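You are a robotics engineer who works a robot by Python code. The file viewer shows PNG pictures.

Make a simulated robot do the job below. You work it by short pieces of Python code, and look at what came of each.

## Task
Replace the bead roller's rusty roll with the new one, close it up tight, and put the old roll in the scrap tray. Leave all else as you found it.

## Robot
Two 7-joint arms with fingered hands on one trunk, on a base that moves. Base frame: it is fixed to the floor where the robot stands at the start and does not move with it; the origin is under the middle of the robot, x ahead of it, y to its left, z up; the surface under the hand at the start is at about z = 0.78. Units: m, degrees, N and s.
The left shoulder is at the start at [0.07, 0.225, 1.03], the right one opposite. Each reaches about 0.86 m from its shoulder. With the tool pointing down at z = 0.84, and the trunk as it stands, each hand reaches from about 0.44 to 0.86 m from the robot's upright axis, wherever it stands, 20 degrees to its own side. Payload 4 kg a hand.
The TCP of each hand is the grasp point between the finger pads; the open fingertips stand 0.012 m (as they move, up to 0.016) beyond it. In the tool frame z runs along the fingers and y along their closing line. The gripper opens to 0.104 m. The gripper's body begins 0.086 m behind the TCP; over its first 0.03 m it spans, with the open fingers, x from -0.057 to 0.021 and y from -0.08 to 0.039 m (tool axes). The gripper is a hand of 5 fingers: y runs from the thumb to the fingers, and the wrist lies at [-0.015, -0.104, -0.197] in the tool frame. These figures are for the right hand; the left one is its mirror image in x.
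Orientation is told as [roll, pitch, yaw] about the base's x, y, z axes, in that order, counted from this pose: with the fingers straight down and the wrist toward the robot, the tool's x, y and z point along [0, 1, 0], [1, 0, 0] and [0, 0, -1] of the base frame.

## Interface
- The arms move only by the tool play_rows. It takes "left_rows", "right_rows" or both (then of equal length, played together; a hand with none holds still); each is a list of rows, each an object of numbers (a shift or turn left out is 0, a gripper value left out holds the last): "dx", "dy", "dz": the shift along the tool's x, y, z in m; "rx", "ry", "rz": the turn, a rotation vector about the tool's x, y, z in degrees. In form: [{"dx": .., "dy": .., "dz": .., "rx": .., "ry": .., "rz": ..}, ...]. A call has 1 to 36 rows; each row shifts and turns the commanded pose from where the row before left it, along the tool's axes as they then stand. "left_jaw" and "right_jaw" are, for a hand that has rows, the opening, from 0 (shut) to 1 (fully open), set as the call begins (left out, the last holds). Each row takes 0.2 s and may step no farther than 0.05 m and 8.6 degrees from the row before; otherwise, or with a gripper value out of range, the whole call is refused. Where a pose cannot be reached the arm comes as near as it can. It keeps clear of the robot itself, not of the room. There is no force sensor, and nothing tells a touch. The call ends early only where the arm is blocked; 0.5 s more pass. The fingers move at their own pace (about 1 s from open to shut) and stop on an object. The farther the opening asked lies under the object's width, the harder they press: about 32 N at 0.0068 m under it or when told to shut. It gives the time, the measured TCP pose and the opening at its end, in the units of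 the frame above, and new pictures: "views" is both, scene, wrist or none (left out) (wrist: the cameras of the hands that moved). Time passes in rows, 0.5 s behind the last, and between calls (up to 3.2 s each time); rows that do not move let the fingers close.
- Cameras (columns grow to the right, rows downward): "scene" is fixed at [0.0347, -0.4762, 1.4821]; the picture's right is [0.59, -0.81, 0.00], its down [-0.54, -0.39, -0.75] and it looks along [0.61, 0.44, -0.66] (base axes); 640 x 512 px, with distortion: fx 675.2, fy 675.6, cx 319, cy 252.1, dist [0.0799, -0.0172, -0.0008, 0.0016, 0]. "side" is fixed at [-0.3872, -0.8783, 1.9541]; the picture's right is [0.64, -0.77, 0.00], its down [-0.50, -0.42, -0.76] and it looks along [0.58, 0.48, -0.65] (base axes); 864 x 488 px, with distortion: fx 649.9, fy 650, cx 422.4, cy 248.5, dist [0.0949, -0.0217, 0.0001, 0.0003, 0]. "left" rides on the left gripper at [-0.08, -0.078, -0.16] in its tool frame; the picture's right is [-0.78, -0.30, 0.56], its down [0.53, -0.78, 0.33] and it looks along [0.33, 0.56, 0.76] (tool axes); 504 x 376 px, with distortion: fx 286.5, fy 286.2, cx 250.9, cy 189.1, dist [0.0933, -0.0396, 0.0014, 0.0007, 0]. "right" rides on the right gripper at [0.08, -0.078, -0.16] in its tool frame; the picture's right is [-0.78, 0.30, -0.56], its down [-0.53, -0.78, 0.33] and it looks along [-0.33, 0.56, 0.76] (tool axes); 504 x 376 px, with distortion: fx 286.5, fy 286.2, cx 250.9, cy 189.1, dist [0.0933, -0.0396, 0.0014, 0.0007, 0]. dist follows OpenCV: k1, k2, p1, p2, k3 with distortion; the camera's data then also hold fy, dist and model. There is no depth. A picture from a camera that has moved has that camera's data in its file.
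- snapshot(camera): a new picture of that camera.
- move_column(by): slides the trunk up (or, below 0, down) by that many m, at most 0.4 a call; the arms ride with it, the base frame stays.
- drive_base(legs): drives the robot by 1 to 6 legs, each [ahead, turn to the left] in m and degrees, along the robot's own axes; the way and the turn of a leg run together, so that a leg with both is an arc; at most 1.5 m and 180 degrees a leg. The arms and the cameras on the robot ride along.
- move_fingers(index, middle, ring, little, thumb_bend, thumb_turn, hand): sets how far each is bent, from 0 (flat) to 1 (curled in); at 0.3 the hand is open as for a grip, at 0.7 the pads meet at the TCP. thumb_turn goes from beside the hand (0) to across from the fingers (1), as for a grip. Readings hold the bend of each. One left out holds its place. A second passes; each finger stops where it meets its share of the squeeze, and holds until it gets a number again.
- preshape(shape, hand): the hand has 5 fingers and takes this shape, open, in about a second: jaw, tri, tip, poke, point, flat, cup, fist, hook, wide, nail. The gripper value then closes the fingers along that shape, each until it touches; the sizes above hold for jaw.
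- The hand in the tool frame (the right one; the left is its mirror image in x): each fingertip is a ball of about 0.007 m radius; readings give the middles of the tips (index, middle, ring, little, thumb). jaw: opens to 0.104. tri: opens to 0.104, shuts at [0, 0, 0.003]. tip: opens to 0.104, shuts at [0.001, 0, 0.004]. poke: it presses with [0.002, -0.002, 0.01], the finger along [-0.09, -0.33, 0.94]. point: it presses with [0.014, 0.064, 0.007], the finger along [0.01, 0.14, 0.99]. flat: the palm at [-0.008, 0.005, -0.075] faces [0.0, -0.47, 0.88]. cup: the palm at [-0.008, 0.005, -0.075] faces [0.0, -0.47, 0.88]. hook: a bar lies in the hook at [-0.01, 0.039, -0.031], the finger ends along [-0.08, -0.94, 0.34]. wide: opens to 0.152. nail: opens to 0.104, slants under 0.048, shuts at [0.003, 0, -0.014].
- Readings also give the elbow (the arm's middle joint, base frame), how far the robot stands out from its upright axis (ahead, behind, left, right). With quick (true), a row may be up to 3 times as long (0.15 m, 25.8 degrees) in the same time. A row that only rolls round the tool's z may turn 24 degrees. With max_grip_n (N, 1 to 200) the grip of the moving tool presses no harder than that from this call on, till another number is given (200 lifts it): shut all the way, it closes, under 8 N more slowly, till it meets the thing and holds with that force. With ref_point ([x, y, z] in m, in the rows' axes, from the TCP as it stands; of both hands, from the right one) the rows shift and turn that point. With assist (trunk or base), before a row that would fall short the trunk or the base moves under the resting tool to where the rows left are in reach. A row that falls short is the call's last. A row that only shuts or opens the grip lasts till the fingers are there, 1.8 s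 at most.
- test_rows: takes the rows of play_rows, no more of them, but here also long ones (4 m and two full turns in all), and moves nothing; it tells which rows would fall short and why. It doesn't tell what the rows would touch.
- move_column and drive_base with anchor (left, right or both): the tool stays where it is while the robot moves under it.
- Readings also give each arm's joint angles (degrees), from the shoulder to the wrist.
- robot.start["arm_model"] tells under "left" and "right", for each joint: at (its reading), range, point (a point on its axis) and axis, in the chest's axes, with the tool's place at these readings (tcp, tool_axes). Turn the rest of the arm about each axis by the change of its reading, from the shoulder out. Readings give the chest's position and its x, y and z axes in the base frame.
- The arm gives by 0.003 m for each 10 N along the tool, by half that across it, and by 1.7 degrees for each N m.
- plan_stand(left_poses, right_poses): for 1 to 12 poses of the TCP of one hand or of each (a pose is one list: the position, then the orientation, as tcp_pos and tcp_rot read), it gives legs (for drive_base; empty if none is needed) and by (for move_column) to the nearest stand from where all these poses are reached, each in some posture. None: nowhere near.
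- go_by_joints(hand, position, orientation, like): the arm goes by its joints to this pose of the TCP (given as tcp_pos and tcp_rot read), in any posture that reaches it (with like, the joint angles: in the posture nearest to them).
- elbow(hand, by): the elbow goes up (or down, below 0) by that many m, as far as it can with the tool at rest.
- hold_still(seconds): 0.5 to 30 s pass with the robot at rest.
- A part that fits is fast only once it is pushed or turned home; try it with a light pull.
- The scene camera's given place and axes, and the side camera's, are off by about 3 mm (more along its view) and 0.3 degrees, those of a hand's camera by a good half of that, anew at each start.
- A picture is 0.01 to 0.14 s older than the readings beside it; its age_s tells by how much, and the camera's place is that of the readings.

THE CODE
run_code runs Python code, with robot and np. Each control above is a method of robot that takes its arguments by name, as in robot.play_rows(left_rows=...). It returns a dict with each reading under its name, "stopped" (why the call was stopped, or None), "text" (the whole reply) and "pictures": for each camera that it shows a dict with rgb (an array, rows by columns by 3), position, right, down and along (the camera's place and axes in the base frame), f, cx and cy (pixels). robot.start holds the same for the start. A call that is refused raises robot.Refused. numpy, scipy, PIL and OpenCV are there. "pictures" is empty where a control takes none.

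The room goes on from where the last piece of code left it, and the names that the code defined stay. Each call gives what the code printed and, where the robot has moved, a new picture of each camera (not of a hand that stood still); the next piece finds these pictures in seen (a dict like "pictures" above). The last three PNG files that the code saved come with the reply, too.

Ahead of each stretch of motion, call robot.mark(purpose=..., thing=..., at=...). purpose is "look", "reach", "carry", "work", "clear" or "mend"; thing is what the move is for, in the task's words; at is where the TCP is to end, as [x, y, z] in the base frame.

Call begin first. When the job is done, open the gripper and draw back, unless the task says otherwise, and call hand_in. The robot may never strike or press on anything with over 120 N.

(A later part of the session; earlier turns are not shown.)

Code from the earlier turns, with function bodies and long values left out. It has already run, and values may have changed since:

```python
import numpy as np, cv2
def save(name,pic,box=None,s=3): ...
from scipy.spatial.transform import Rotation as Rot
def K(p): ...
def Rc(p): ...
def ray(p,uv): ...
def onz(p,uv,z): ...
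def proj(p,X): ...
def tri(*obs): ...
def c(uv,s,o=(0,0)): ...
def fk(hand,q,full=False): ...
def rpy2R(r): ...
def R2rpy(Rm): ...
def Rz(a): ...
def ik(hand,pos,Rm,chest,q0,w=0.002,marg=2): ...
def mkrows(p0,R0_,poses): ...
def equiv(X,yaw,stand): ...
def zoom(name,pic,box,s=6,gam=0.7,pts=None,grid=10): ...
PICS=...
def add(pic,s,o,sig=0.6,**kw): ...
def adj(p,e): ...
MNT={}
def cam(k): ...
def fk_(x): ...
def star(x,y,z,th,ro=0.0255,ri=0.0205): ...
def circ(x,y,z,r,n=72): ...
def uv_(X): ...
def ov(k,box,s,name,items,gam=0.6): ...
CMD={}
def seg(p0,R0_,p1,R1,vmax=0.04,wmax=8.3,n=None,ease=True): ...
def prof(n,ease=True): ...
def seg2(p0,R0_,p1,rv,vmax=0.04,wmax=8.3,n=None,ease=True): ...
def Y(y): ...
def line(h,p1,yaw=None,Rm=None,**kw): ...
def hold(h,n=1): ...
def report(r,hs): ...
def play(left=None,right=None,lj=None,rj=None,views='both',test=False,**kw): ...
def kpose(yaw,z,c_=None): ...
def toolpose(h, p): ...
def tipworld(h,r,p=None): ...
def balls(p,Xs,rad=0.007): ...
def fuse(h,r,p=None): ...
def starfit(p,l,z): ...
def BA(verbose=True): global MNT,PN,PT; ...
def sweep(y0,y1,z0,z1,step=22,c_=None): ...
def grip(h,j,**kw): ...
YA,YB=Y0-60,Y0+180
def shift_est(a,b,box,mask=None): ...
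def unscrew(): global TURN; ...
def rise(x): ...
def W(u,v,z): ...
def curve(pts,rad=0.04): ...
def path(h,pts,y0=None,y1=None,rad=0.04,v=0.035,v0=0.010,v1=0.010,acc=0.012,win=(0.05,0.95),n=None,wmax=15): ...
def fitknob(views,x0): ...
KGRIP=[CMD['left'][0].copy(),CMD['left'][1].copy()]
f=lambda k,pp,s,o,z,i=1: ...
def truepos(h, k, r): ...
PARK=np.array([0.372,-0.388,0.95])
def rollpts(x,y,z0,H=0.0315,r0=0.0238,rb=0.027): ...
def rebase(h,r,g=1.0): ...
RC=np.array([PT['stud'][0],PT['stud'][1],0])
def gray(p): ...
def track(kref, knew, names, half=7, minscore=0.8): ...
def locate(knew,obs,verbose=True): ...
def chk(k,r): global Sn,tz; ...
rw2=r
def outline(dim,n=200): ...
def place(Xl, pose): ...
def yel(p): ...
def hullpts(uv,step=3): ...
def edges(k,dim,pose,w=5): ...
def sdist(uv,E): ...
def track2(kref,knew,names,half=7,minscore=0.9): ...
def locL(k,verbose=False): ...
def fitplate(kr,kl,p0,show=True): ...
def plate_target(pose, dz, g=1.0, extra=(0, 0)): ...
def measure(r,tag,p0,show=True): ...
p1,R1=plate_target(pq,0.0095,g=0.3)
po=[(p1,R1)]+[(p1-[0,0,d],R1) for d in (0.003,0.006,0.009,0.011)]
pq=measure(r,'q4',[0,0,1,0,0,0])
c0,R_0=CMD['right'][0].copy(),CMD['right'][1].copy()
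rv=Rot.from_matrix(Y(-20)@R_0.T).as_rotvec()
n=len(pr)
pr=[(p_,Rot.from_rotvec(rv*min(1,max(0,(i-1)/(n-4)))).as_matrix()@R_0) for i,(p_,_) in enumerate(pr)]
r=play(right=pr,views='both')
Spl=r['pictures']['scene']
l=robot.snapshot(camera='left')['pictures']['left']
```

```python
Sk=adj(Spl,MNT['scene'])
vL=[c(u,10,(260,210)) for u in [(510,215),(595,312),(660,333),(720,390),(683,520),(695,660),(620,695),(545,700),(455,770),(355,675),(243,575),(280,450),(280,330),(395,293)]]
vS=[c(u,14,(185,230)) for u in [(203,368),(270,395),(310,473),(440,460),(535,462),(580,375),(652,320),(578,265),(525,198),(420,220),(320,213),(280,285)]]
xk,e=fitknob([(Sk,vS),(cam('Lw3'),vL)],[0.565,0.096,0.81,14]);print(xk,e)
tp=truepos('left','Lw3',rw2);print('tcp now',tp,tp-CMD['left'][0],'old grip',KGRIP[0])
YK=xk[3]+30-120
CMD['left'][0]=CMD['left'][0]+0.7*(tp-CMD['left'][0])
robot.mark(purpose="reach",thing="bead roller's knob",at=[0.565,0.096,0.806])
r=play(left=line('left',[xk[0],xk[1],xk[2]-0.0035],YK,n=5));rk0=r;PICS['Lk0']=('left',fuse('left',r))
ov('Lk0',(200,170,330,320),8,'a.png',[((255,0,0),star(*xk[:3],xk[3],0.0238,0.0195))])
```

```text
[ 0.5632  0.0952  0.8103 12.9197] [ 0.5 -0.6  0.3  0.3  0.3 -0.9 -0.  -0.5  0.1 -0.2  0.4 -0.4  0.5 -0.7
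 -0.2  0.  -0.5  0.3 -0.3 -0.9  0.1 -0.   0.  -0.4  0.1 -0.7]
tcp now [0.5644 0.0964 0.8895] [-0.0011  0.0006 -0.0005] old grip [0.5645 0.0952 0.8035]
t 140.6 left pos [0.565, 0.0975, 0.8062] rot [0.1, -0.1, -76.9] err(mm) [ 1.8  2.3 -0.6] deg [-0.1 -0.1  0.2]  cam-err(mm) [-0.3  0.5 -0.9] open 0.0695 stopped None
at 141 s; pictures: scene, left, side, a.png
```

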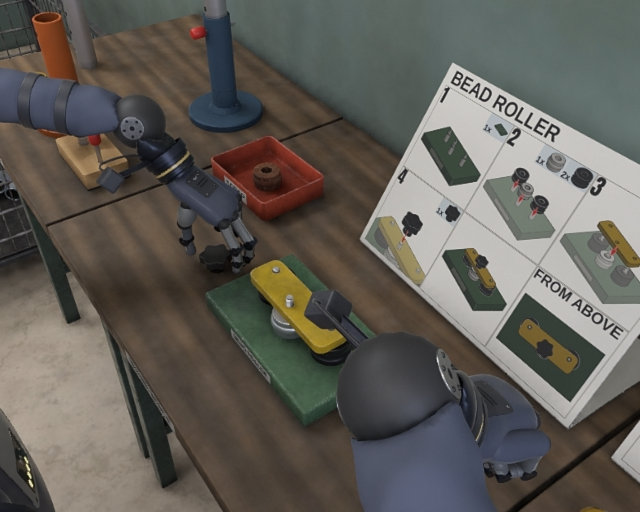

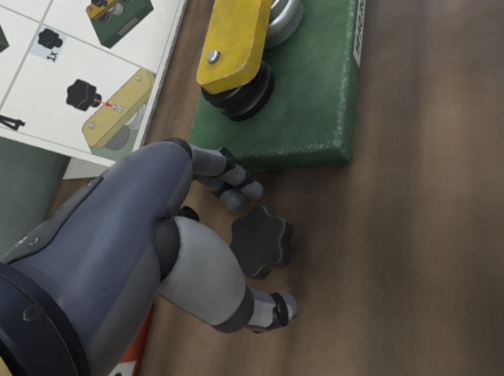

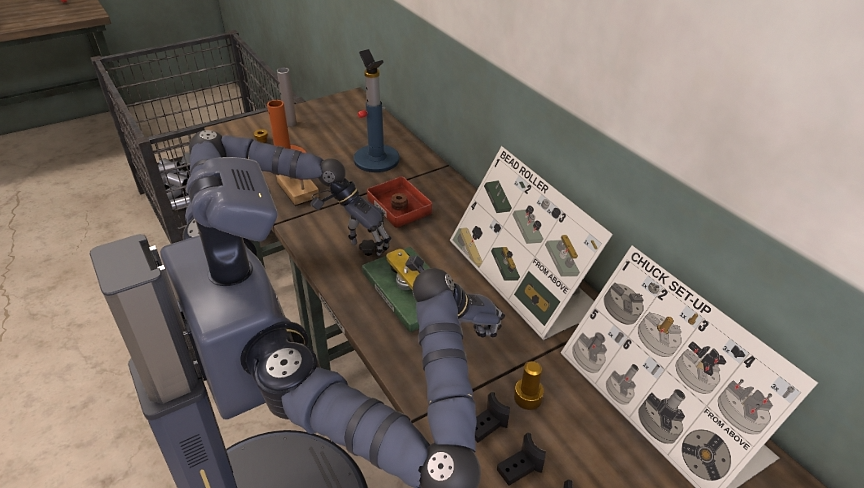

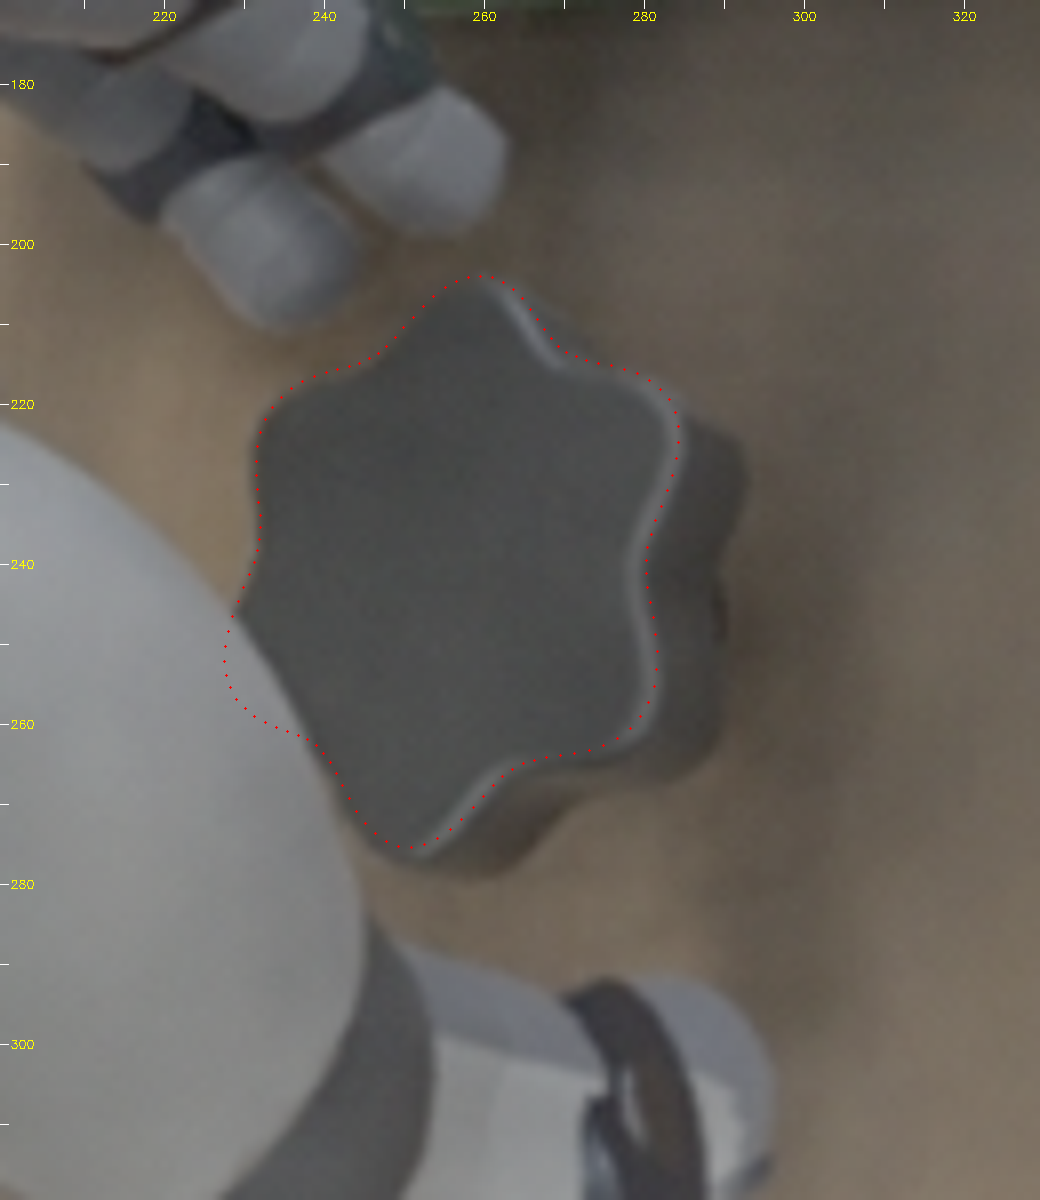

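```python
r=play(left=hold('left',2),lj=0.0);rk1=r;print(r['left_fingertips']);PICS['Lk1']=('left',fuse('left',r))
robot.mark(purpose="carry",thing="bead roller's knob, onto the stud",at=[0.514,-0.086,0.89])
rebase('left',r,0.5);c0=CMD['left'][0].copy()
pl=path('left',[[c0[0],c0[1],0.914],RC+[0,0,0.914],RC+[0,0,0.8945]],YK,YB,rad=[0.035,0.012],v0=0.012,v1=0.008,v=0.03,win=(0.04,0.97),wmax=8.5)
for p_,R_ in pl:print(uv_(p_).round(3),R2rpy(R_)[2].round())
r=play(left=pl);rk2=r;PICS['Lk2']=('left',fuse('left',r));print(r['left_fingertips'],r['left_joint angles'])
def locK(k,v=True):
    ob=track('L6',k,['pinR','FL','sBL','sBLi','h4b']);locate(k,ob,v)
locK('Lk2')
zoom('a.png',rk1['pictures']['left'],(210,185,320,300),9,0.5)
zoom('b.png',r['pictures']['left'],(210,185,320,300),9,0.5,pts=[((255,0,255),proj(cam('Lk2'),[PT['stud']]))])
zoom('c.png',r['pictures']['scene'],(255,250,325,325),13,0.5)
```

```text
t 142.5 left pos [0.5649, 0.0975, 0.806] rot [0.1, -0.1, -76.9] err(mm) [ 1.7  2.3 -0.8] deg [-0.1 -0.1  0.2]  cam-err(mm) [-0.4  0.6 -1. ] open 0.035 stopped None
[[-0.0089, 0.0235, 0.0039], [0.0097, 0.0243, 0.004], [0.0253, -0.0066, -0.0592], [0.0362, -0.008, -0.0646], [-0.0002, -0.0286, 0.003]]
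[ 0.188 -0.032  0.814] -77.0
[ 0.188 -0.032  0.828] -73.0
[ 0.188 -0.032  0.847] -64.0
[ 0.188 -0.032  0.865] -56.0
[ 0.188 -0.032  0.883] -48.0
[ 0.181 -0.031  0.9  ] -39.0
[ 0.166 -0.03   0.91 ] -31.0
[ 0.149 -0.029  0.913] -23.0
[ 0.13  -0.028  0.914] -15.0
[ 0.112 -0.027  0.914] -6.0
[ 0.094 -0.026  0.914] 2.0
[ 0.076 -0.025  0.914] 10.0
[ 0.057 -0.024  0.914] 18.0
[ 0.039 -0.023  0.914] 27.0
[ 0.021 -0.022  0.914] 35.0
[ 0.004 -0.021  0.911] 43.0
[ 0.    -0.02   0.899] 47.0
[ 0.    -0.02   0.894] 47.0
t 146.6 left pos [0.5132, -0.0873, 0.8959] rot [0.0, -0.1, 46.6] err(mm) [ 0.  -1.6  1.4] deg [ 0.1 -0.1 -0.1]  cam-err(mm) [ 1.6 -1.9  1.3] open 0.0317 stopped None
[[-0.008, 0.0253, 0.004], [0.0097, 0.0243, 0.004], [0.0251, -0.0049, -0.0648], [0.0364, -0.0054, -0.0712], [-0.0002, -0.0286, 0.003]] [124.7, 12.0, -116.9, 105.4, 100.4, -97.5, 148.3]
Lk2 pose corr [ 0.   -0.07  0.19 -0.05 -0.07 -0.14] {'pinR': [1.0, -0.0], 'FL': [-0.1, 0.2], 'sBL': [-0.3, 0.1], 'sBLi': [-0.4, 0.1], 'h4b': [-0.3, -0.3]}
at 147 s; pictures: scene, left, side, a.png, b.png, c.png
```

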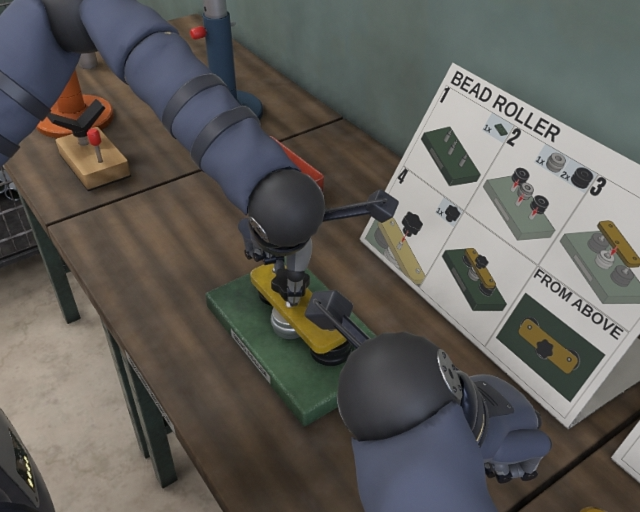

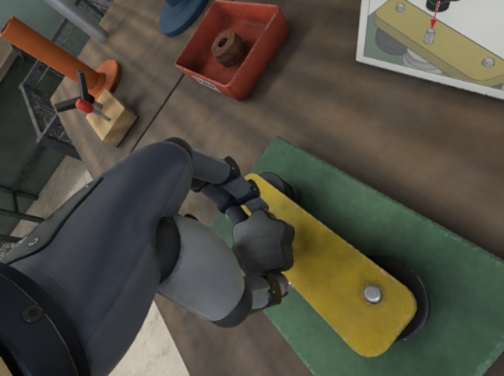

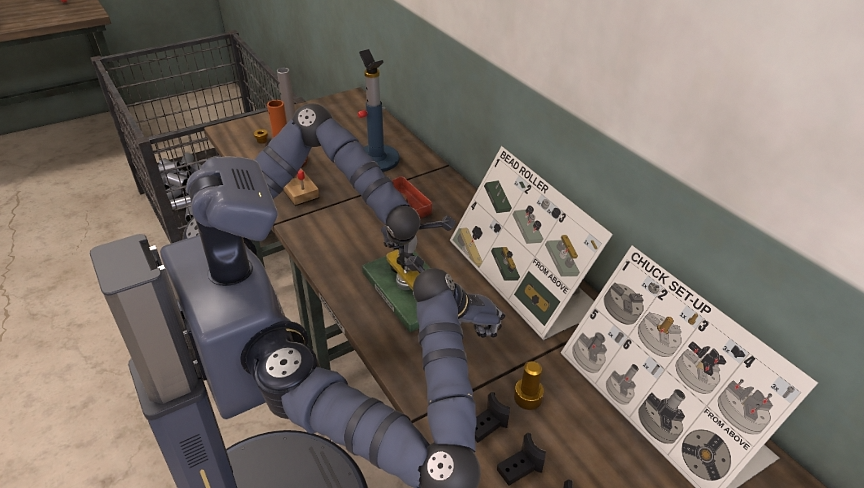

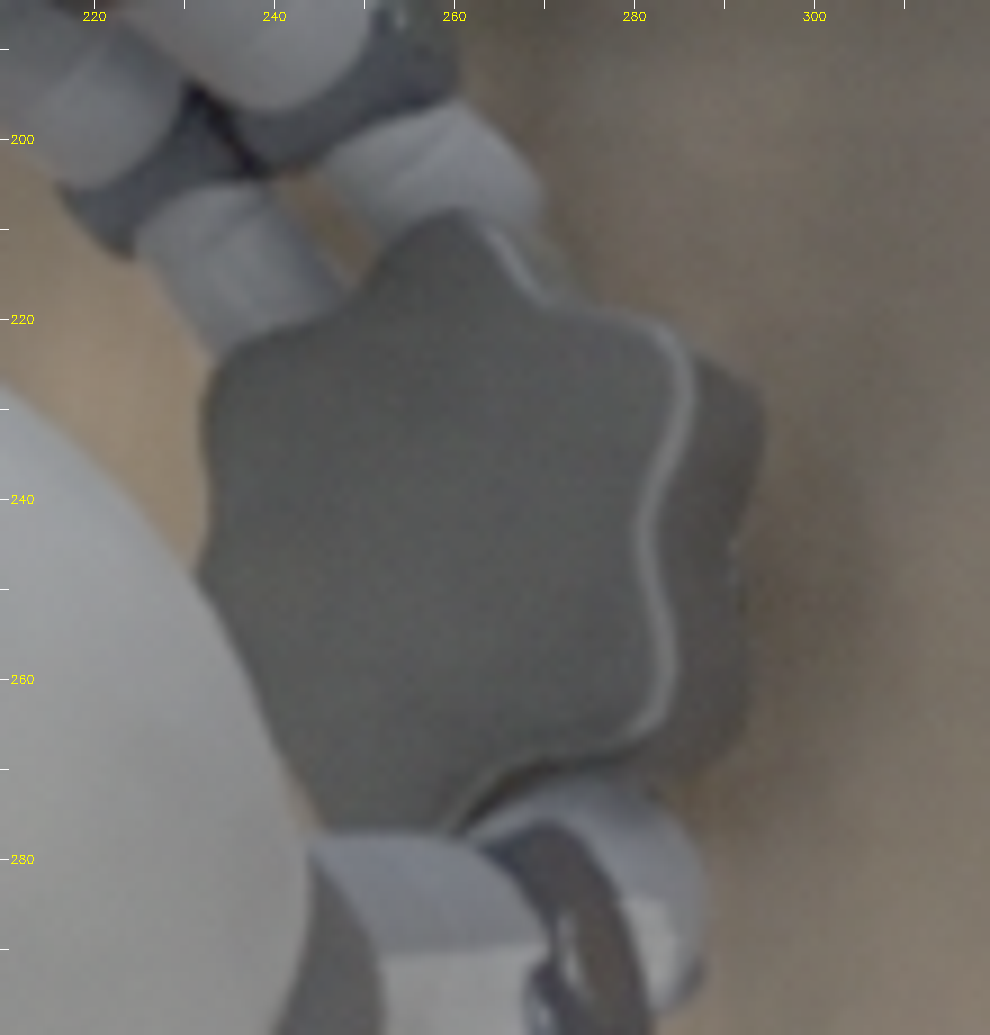

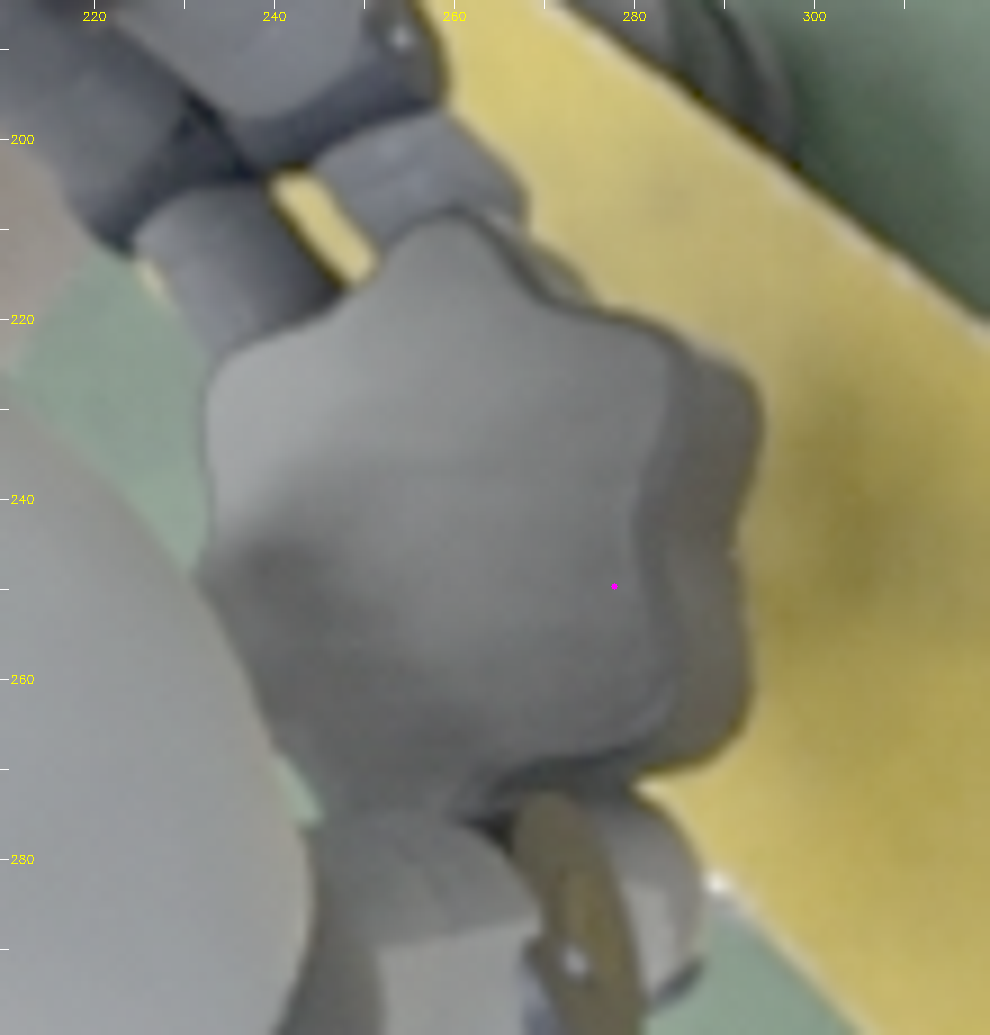

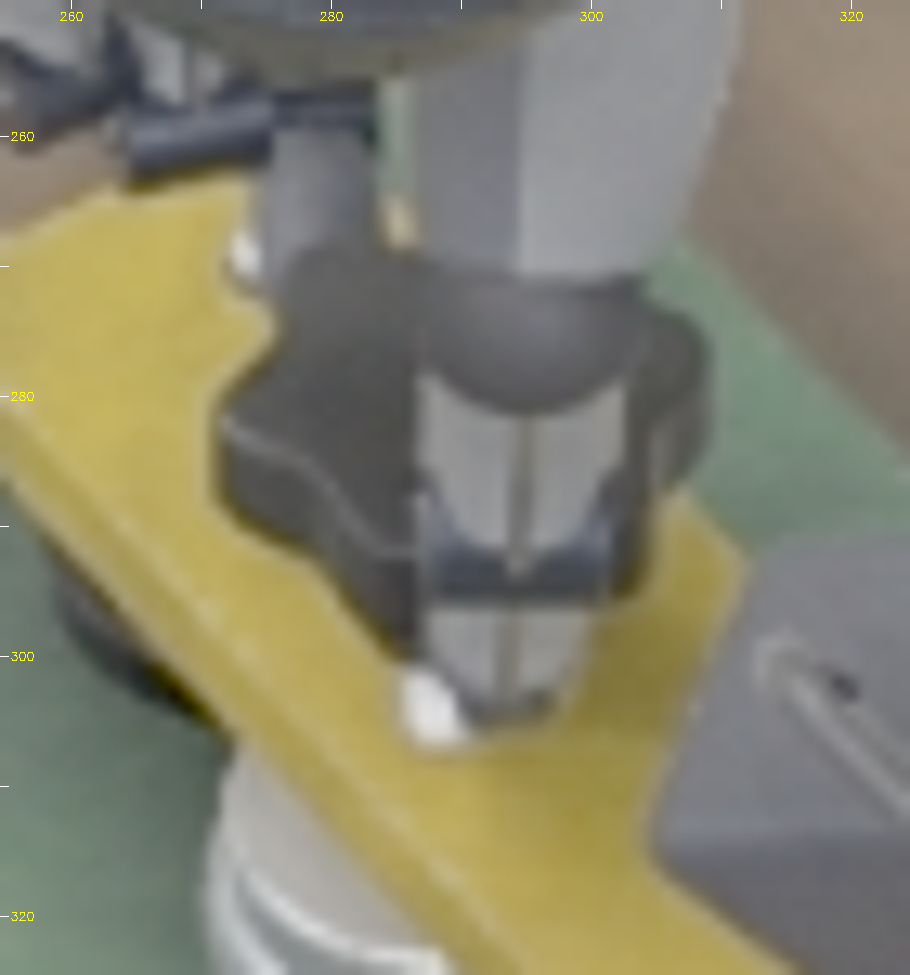

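```python
import inspect
Sc=adj(rk2['pictures']['scene'],MNT['scene'])
pl=[c(q,9,(210,185)) for q in [(455,210),(545,300),(665,335),(645,530),(665,690),(340,310),(210,390),(212,520)]]
ps=[c(q,13,(255,250)) for q in [(222,420),(300,465),(370,548),(275,340),(310,248),(690,320)]]
for th in (0,15,30,45):
    print(fitknob([(cam('Lk2'),pl),(Sc,ps)],[0.513,-0.087,0.899,th]))
x,_=fitknob([(cam('Lk2'),pl),(Sc,ps)],[0.513,-0.087,0.899,15])
ax=np.array([[RC[0],RC[1],z] for z in np.arange(0.853,0.905,0.002)])
zoom('a.png',PICS['Lk2'][1],(190,165,320,295),7,0.5,[((255,0,0),proj(cam('Lk2'),star(*x,0.0238,0.0195))),((0,255,0),proj(cam('Lk2'),ax))])
zoom('b.png',rk2['pictures']['scene'],(250,245,325,325),12,0.5,[((255,0,0),proj(Sc,star(*x,0.0238,0.0195))),((0,255,0),proj(Sc,ax))])
```

```text
(array([ 0.5126, -0.0889,  0.8999, 19.0821]), array([ 0.7, -0.6,  0.4, -0.8,  0.3, -0.3,  0.1, -0.2, -0.2, -0.2,  0.6,
       -0.5,  0. ,  0. ]))
(array([ 0.5126, -0.0889,  0.8999, 19.0821]), array([ 0.7, -0.6,  0.4, -0.8,  0.3, -0.3,  0.1, -0.2, -0.2, -0.2,  0.6,
       -0.5,  0. ,  0. ]))
(array([ 0.5126, -0.0889,  0.8999, 19.0819]), array([ 0.7, -0.6,  0.4, -0.8,  0.3, -0.3,  0.1, -0.2, -0.2, -0.2,  0.6,
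       -0.5,  0. ,  0. ]))
(array([ 0.5126, -0.0889,  0.8999, 19.0821]), array([ 0.7, -0.6,  0.4, -0.8,  0.3, -0.3,  0.1, -0.2, -0.2, -0.2,  0.6,
       -0.5,  0. ,  0. ]))
at 147 s; pictures: a.png, b.png
```

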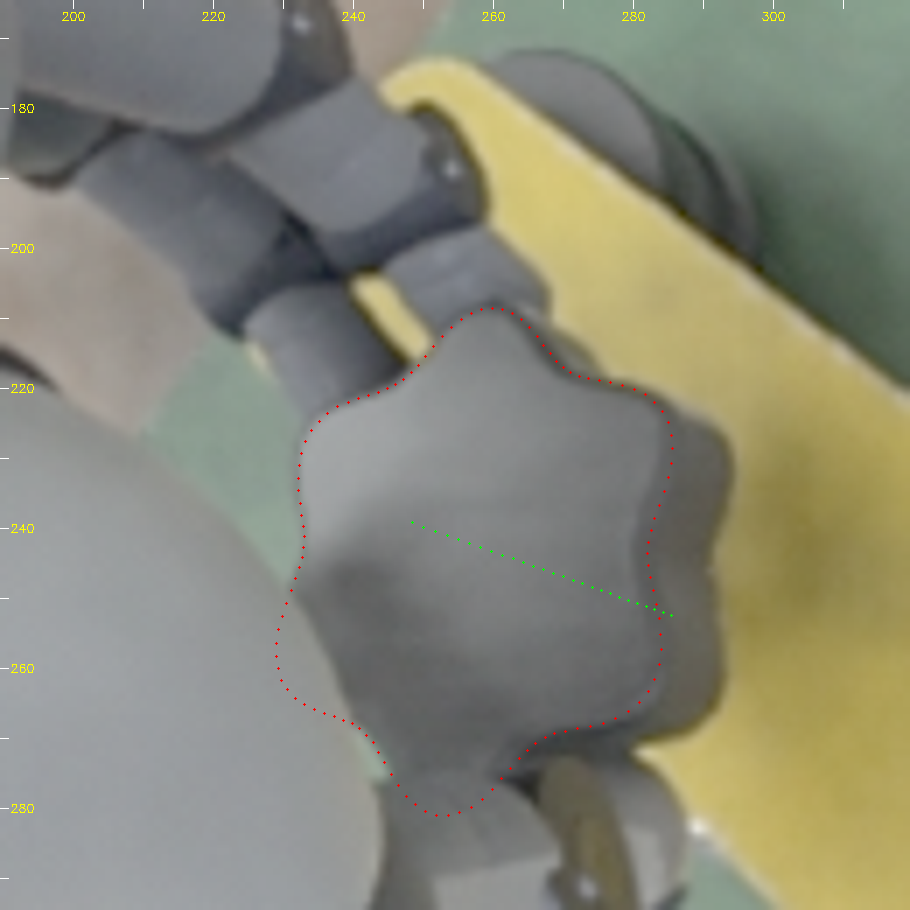

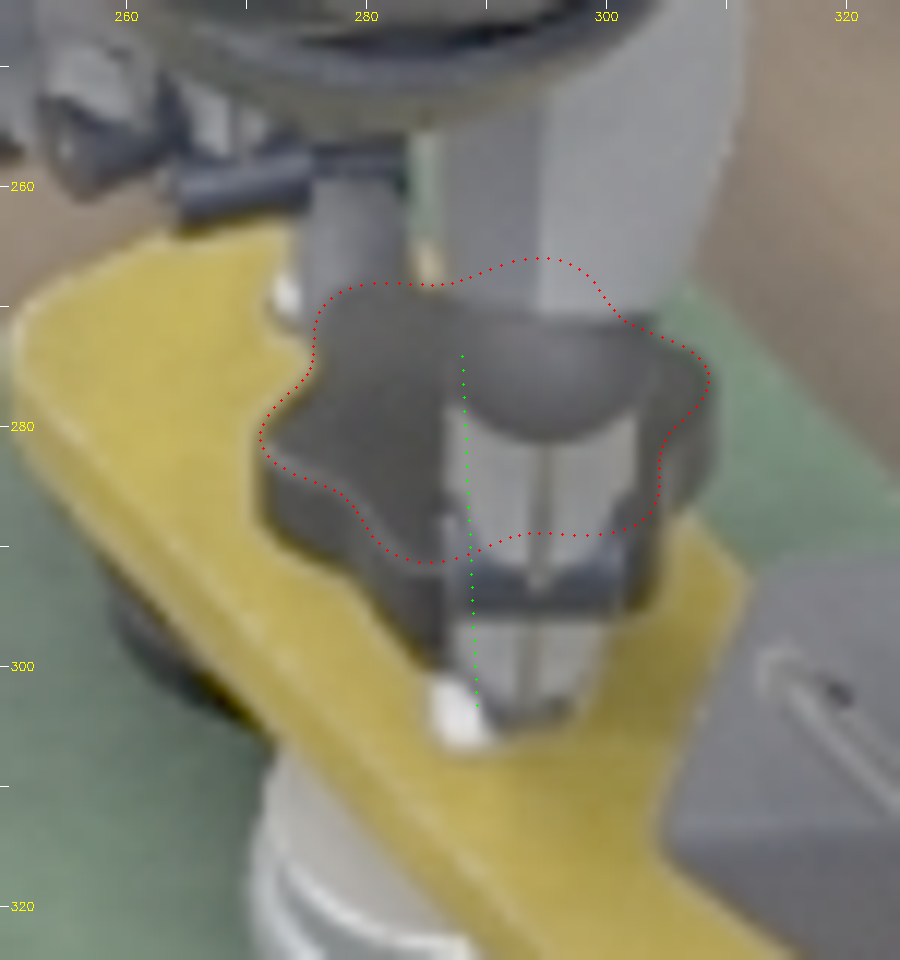

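```python
robot.mark(purpose='carry',thing='knob onto the stud',at=[0.514,-0.0843,0.886])
p=CMD['left'][0]+np.array([0.0007,0.0030,-0.003])
rk3=play(left=line('left',p,n=2))
PICS['Lk3']=('left',fuse('left',rk3));locK('Lk3')
print(truepos('left','Lk3',rk3),truepos('left','Lk2',rk2), rk3['left_tcp_pos'], rk3['left_tcp_rot'])
d=truepos('left','Lk3',rk3)-truepos('left','Lk2',rk2);print(d, x[:3]+d)
print(shift_est(rk2['pictures']['scene'],rk3['pictures']['scene'],(268,274,286,300)))
Sc3=adj(rk3['pictures']['scene'],MNT['scene'])
x3=np.r_[x[:3]+d,x[3]]
zoom('a.png',PICS['Lk3'][1],(190,165,320,295),7,0.5,[((255,0,0),proj(cam('Lk3'),star(*x3,0.0238,0.0195))),((0,255,0),proj(cam('Lk3'),ax))])
zoom('b.png',rk3['pictures']['scene'],(250,245,325,325),12,0.5,[((255,0,0),proj(Sc3,star(*x3,0.0238,0.0195))),((0,255,0),proj(Sc3,ax))])
```

```text
t 147.5 left pos [0.5143, -0.085, 0.8926] rot [0.1, -0.1, 46.5] err(mm) [ 0.4 -2.3  1.1] deg [ 0.1  0.  -0.2]  cam-err(mm) [-0.2 -2.7  2. ] open 0.0312 stopped None
Lk3 pose corr [-0.17 -0.61  1.29 -0.04 -0.08 -0.11] {'pinR': [0.8, -0.2], 'FL': [-0.2, 0.1], 'sBL': [-0.3, 0.2], 'sBLi': [-0.3, 0.1], 'h4b': [-0.3, -0.2]}
[ 0.5147 -0.0841  0.8924] [ 0.5141 -0.0873  0.8957] [0.5143, -0.085, 0.8926] [0.1, -0.1, 46.5]
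[ 0.0006  0.0032 -0.0034] [ 0.5132 -0.0858  0.8965]
[-1.6809  0.8579  1.0582 -1.0283]
at 147 s; pictures: scene, left, side, a.png, b.png
```

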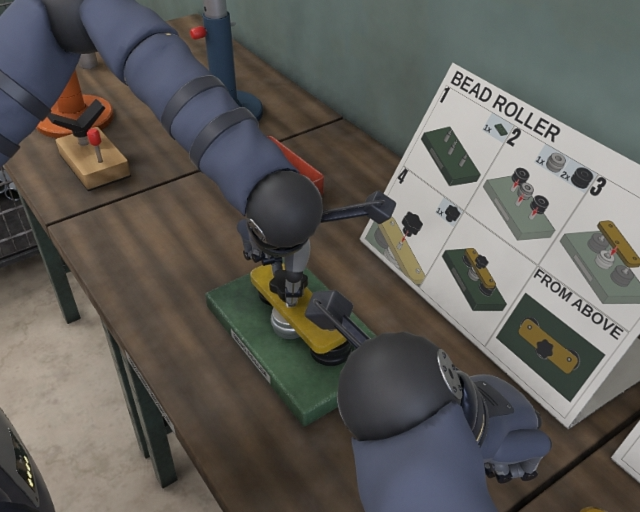

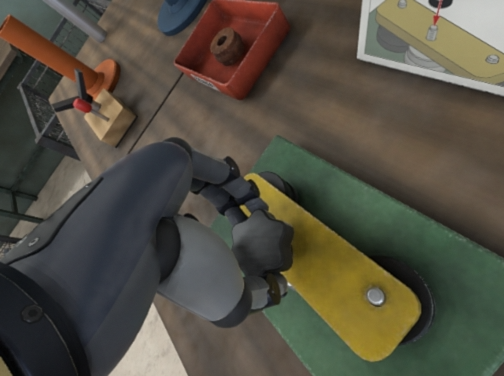

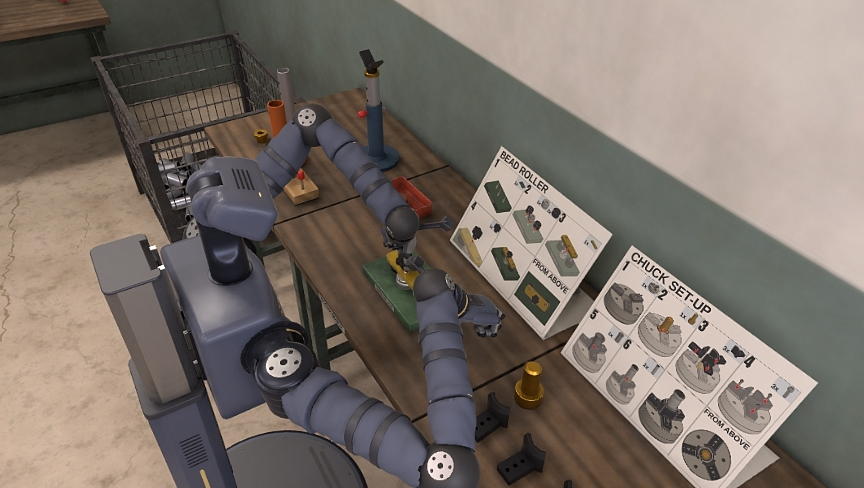

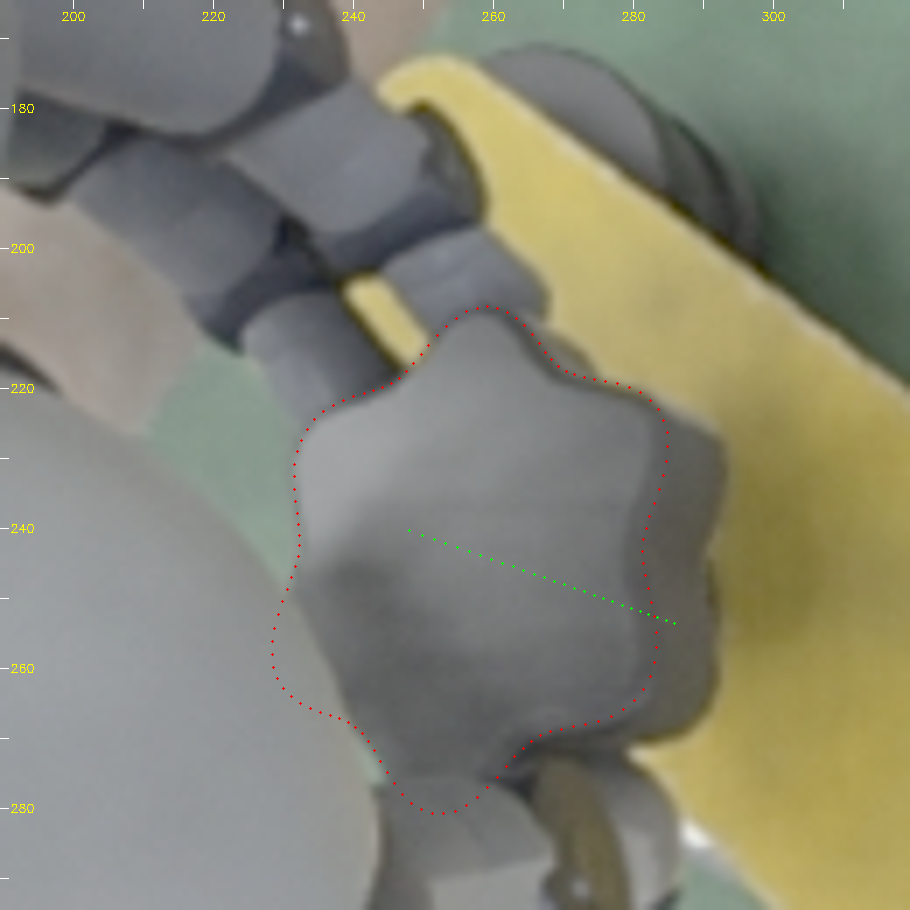

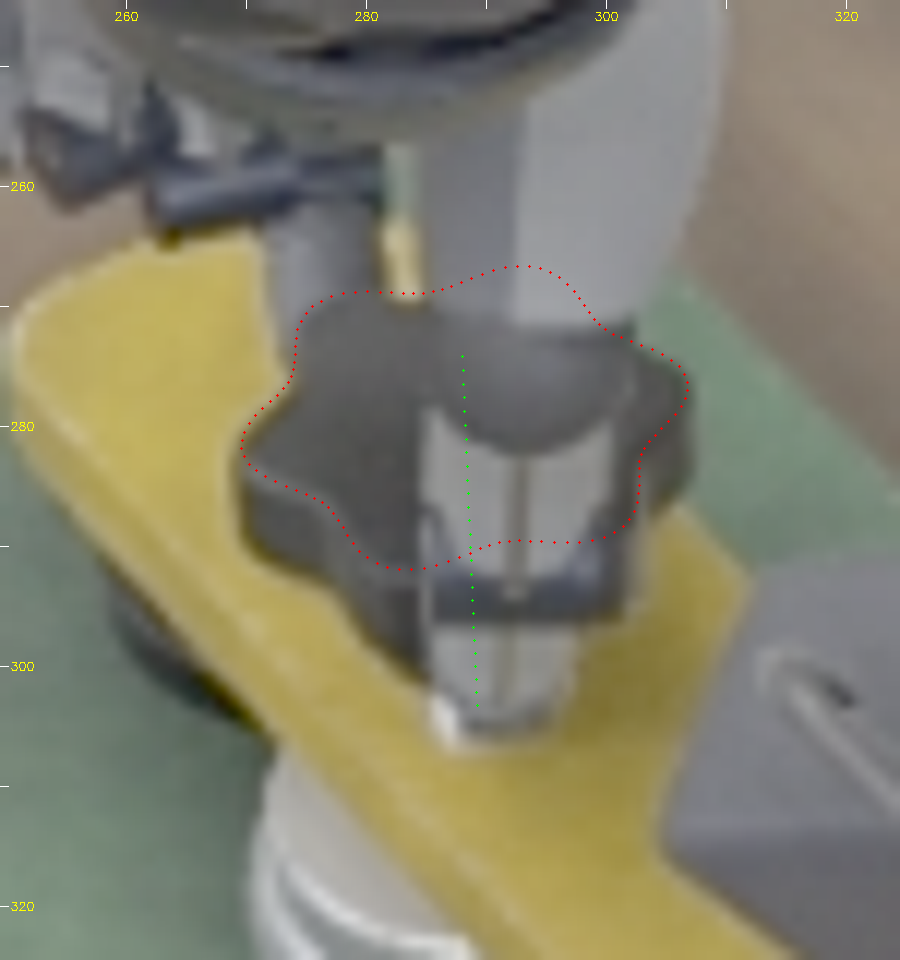

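```python
p=CMD['left'][0]+np.array([0,0,-0.005])
rk4=play(left=line('left',p,n=3))
PICS['Lk4']=('left',fuse('left',rk4));locK('Lk4')
d=truepos('left','Lk4',rk4)-truepos('left','Lk2',rk2);print(d, x[:3]+d, rk4['left_fingertips'])
print(shift_est(rk3['pictures']['scene'],rk4['pictures']['scene'],(268,276,284,298)))
Sc3=adj(rk4['pictures']['scene'],MNT['scene'])
x3=np.r_[x[:3]+d,x[3]]
zoom('a.png',PICS['Lk4'][1],(190,165,320,295),7,0.5,[((255,0,0),proj(cam('Lk4'),star(*x3,0.0238,0.0195))),((0,255,0),proj(cam('Lk4'),ax))])
zoom('b.png',rk4['pictures']['scene'],(250,245,325,325),12,0.5,[((255,0,0),proj(Sc3,star(*x3,0.0238,0.0195))),((0,255,0),proj(Sc3,ax))])
```

```text
t 148.5 left pos [0.5141, -0.0845, 0.886] rot [0.1, -0.1, 46.5] err(mm) [ 0.2 -1.8 -0.5] deg [ 0.1  0.  -0.2]  cam-err(mm) [ 0.8 -1.2  0.5] open 0.0312 stopped None
Lk4 pose corr [-0.85 -0.58  0.18 -0.04 -0.11 -0.18] {'pinR': [0.9, -0.1], 'FL': [-0.4, 0.2], 'sBL': [-0.3, 0.1], 'sBLi': [-0.3, 0.1], 'h4b': [-0.3, -0.3]}
[ 0.0006  0.004  -0.0087] [ 0.5132 -0.085   0.8912] [[-0.008, 0.0253, 0.004], [0.0097, 0.0245, 0.0052], [0.0255, -0.0042, -0.0652], [0.0364, -0.0054, -0.0712], [-0.0002, -0.0286, 0.003]]
[-0.1529  2.4438  1.0257 -0.2745]
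at 148 s; pictures: scene, left, side, a.png, b.png
```

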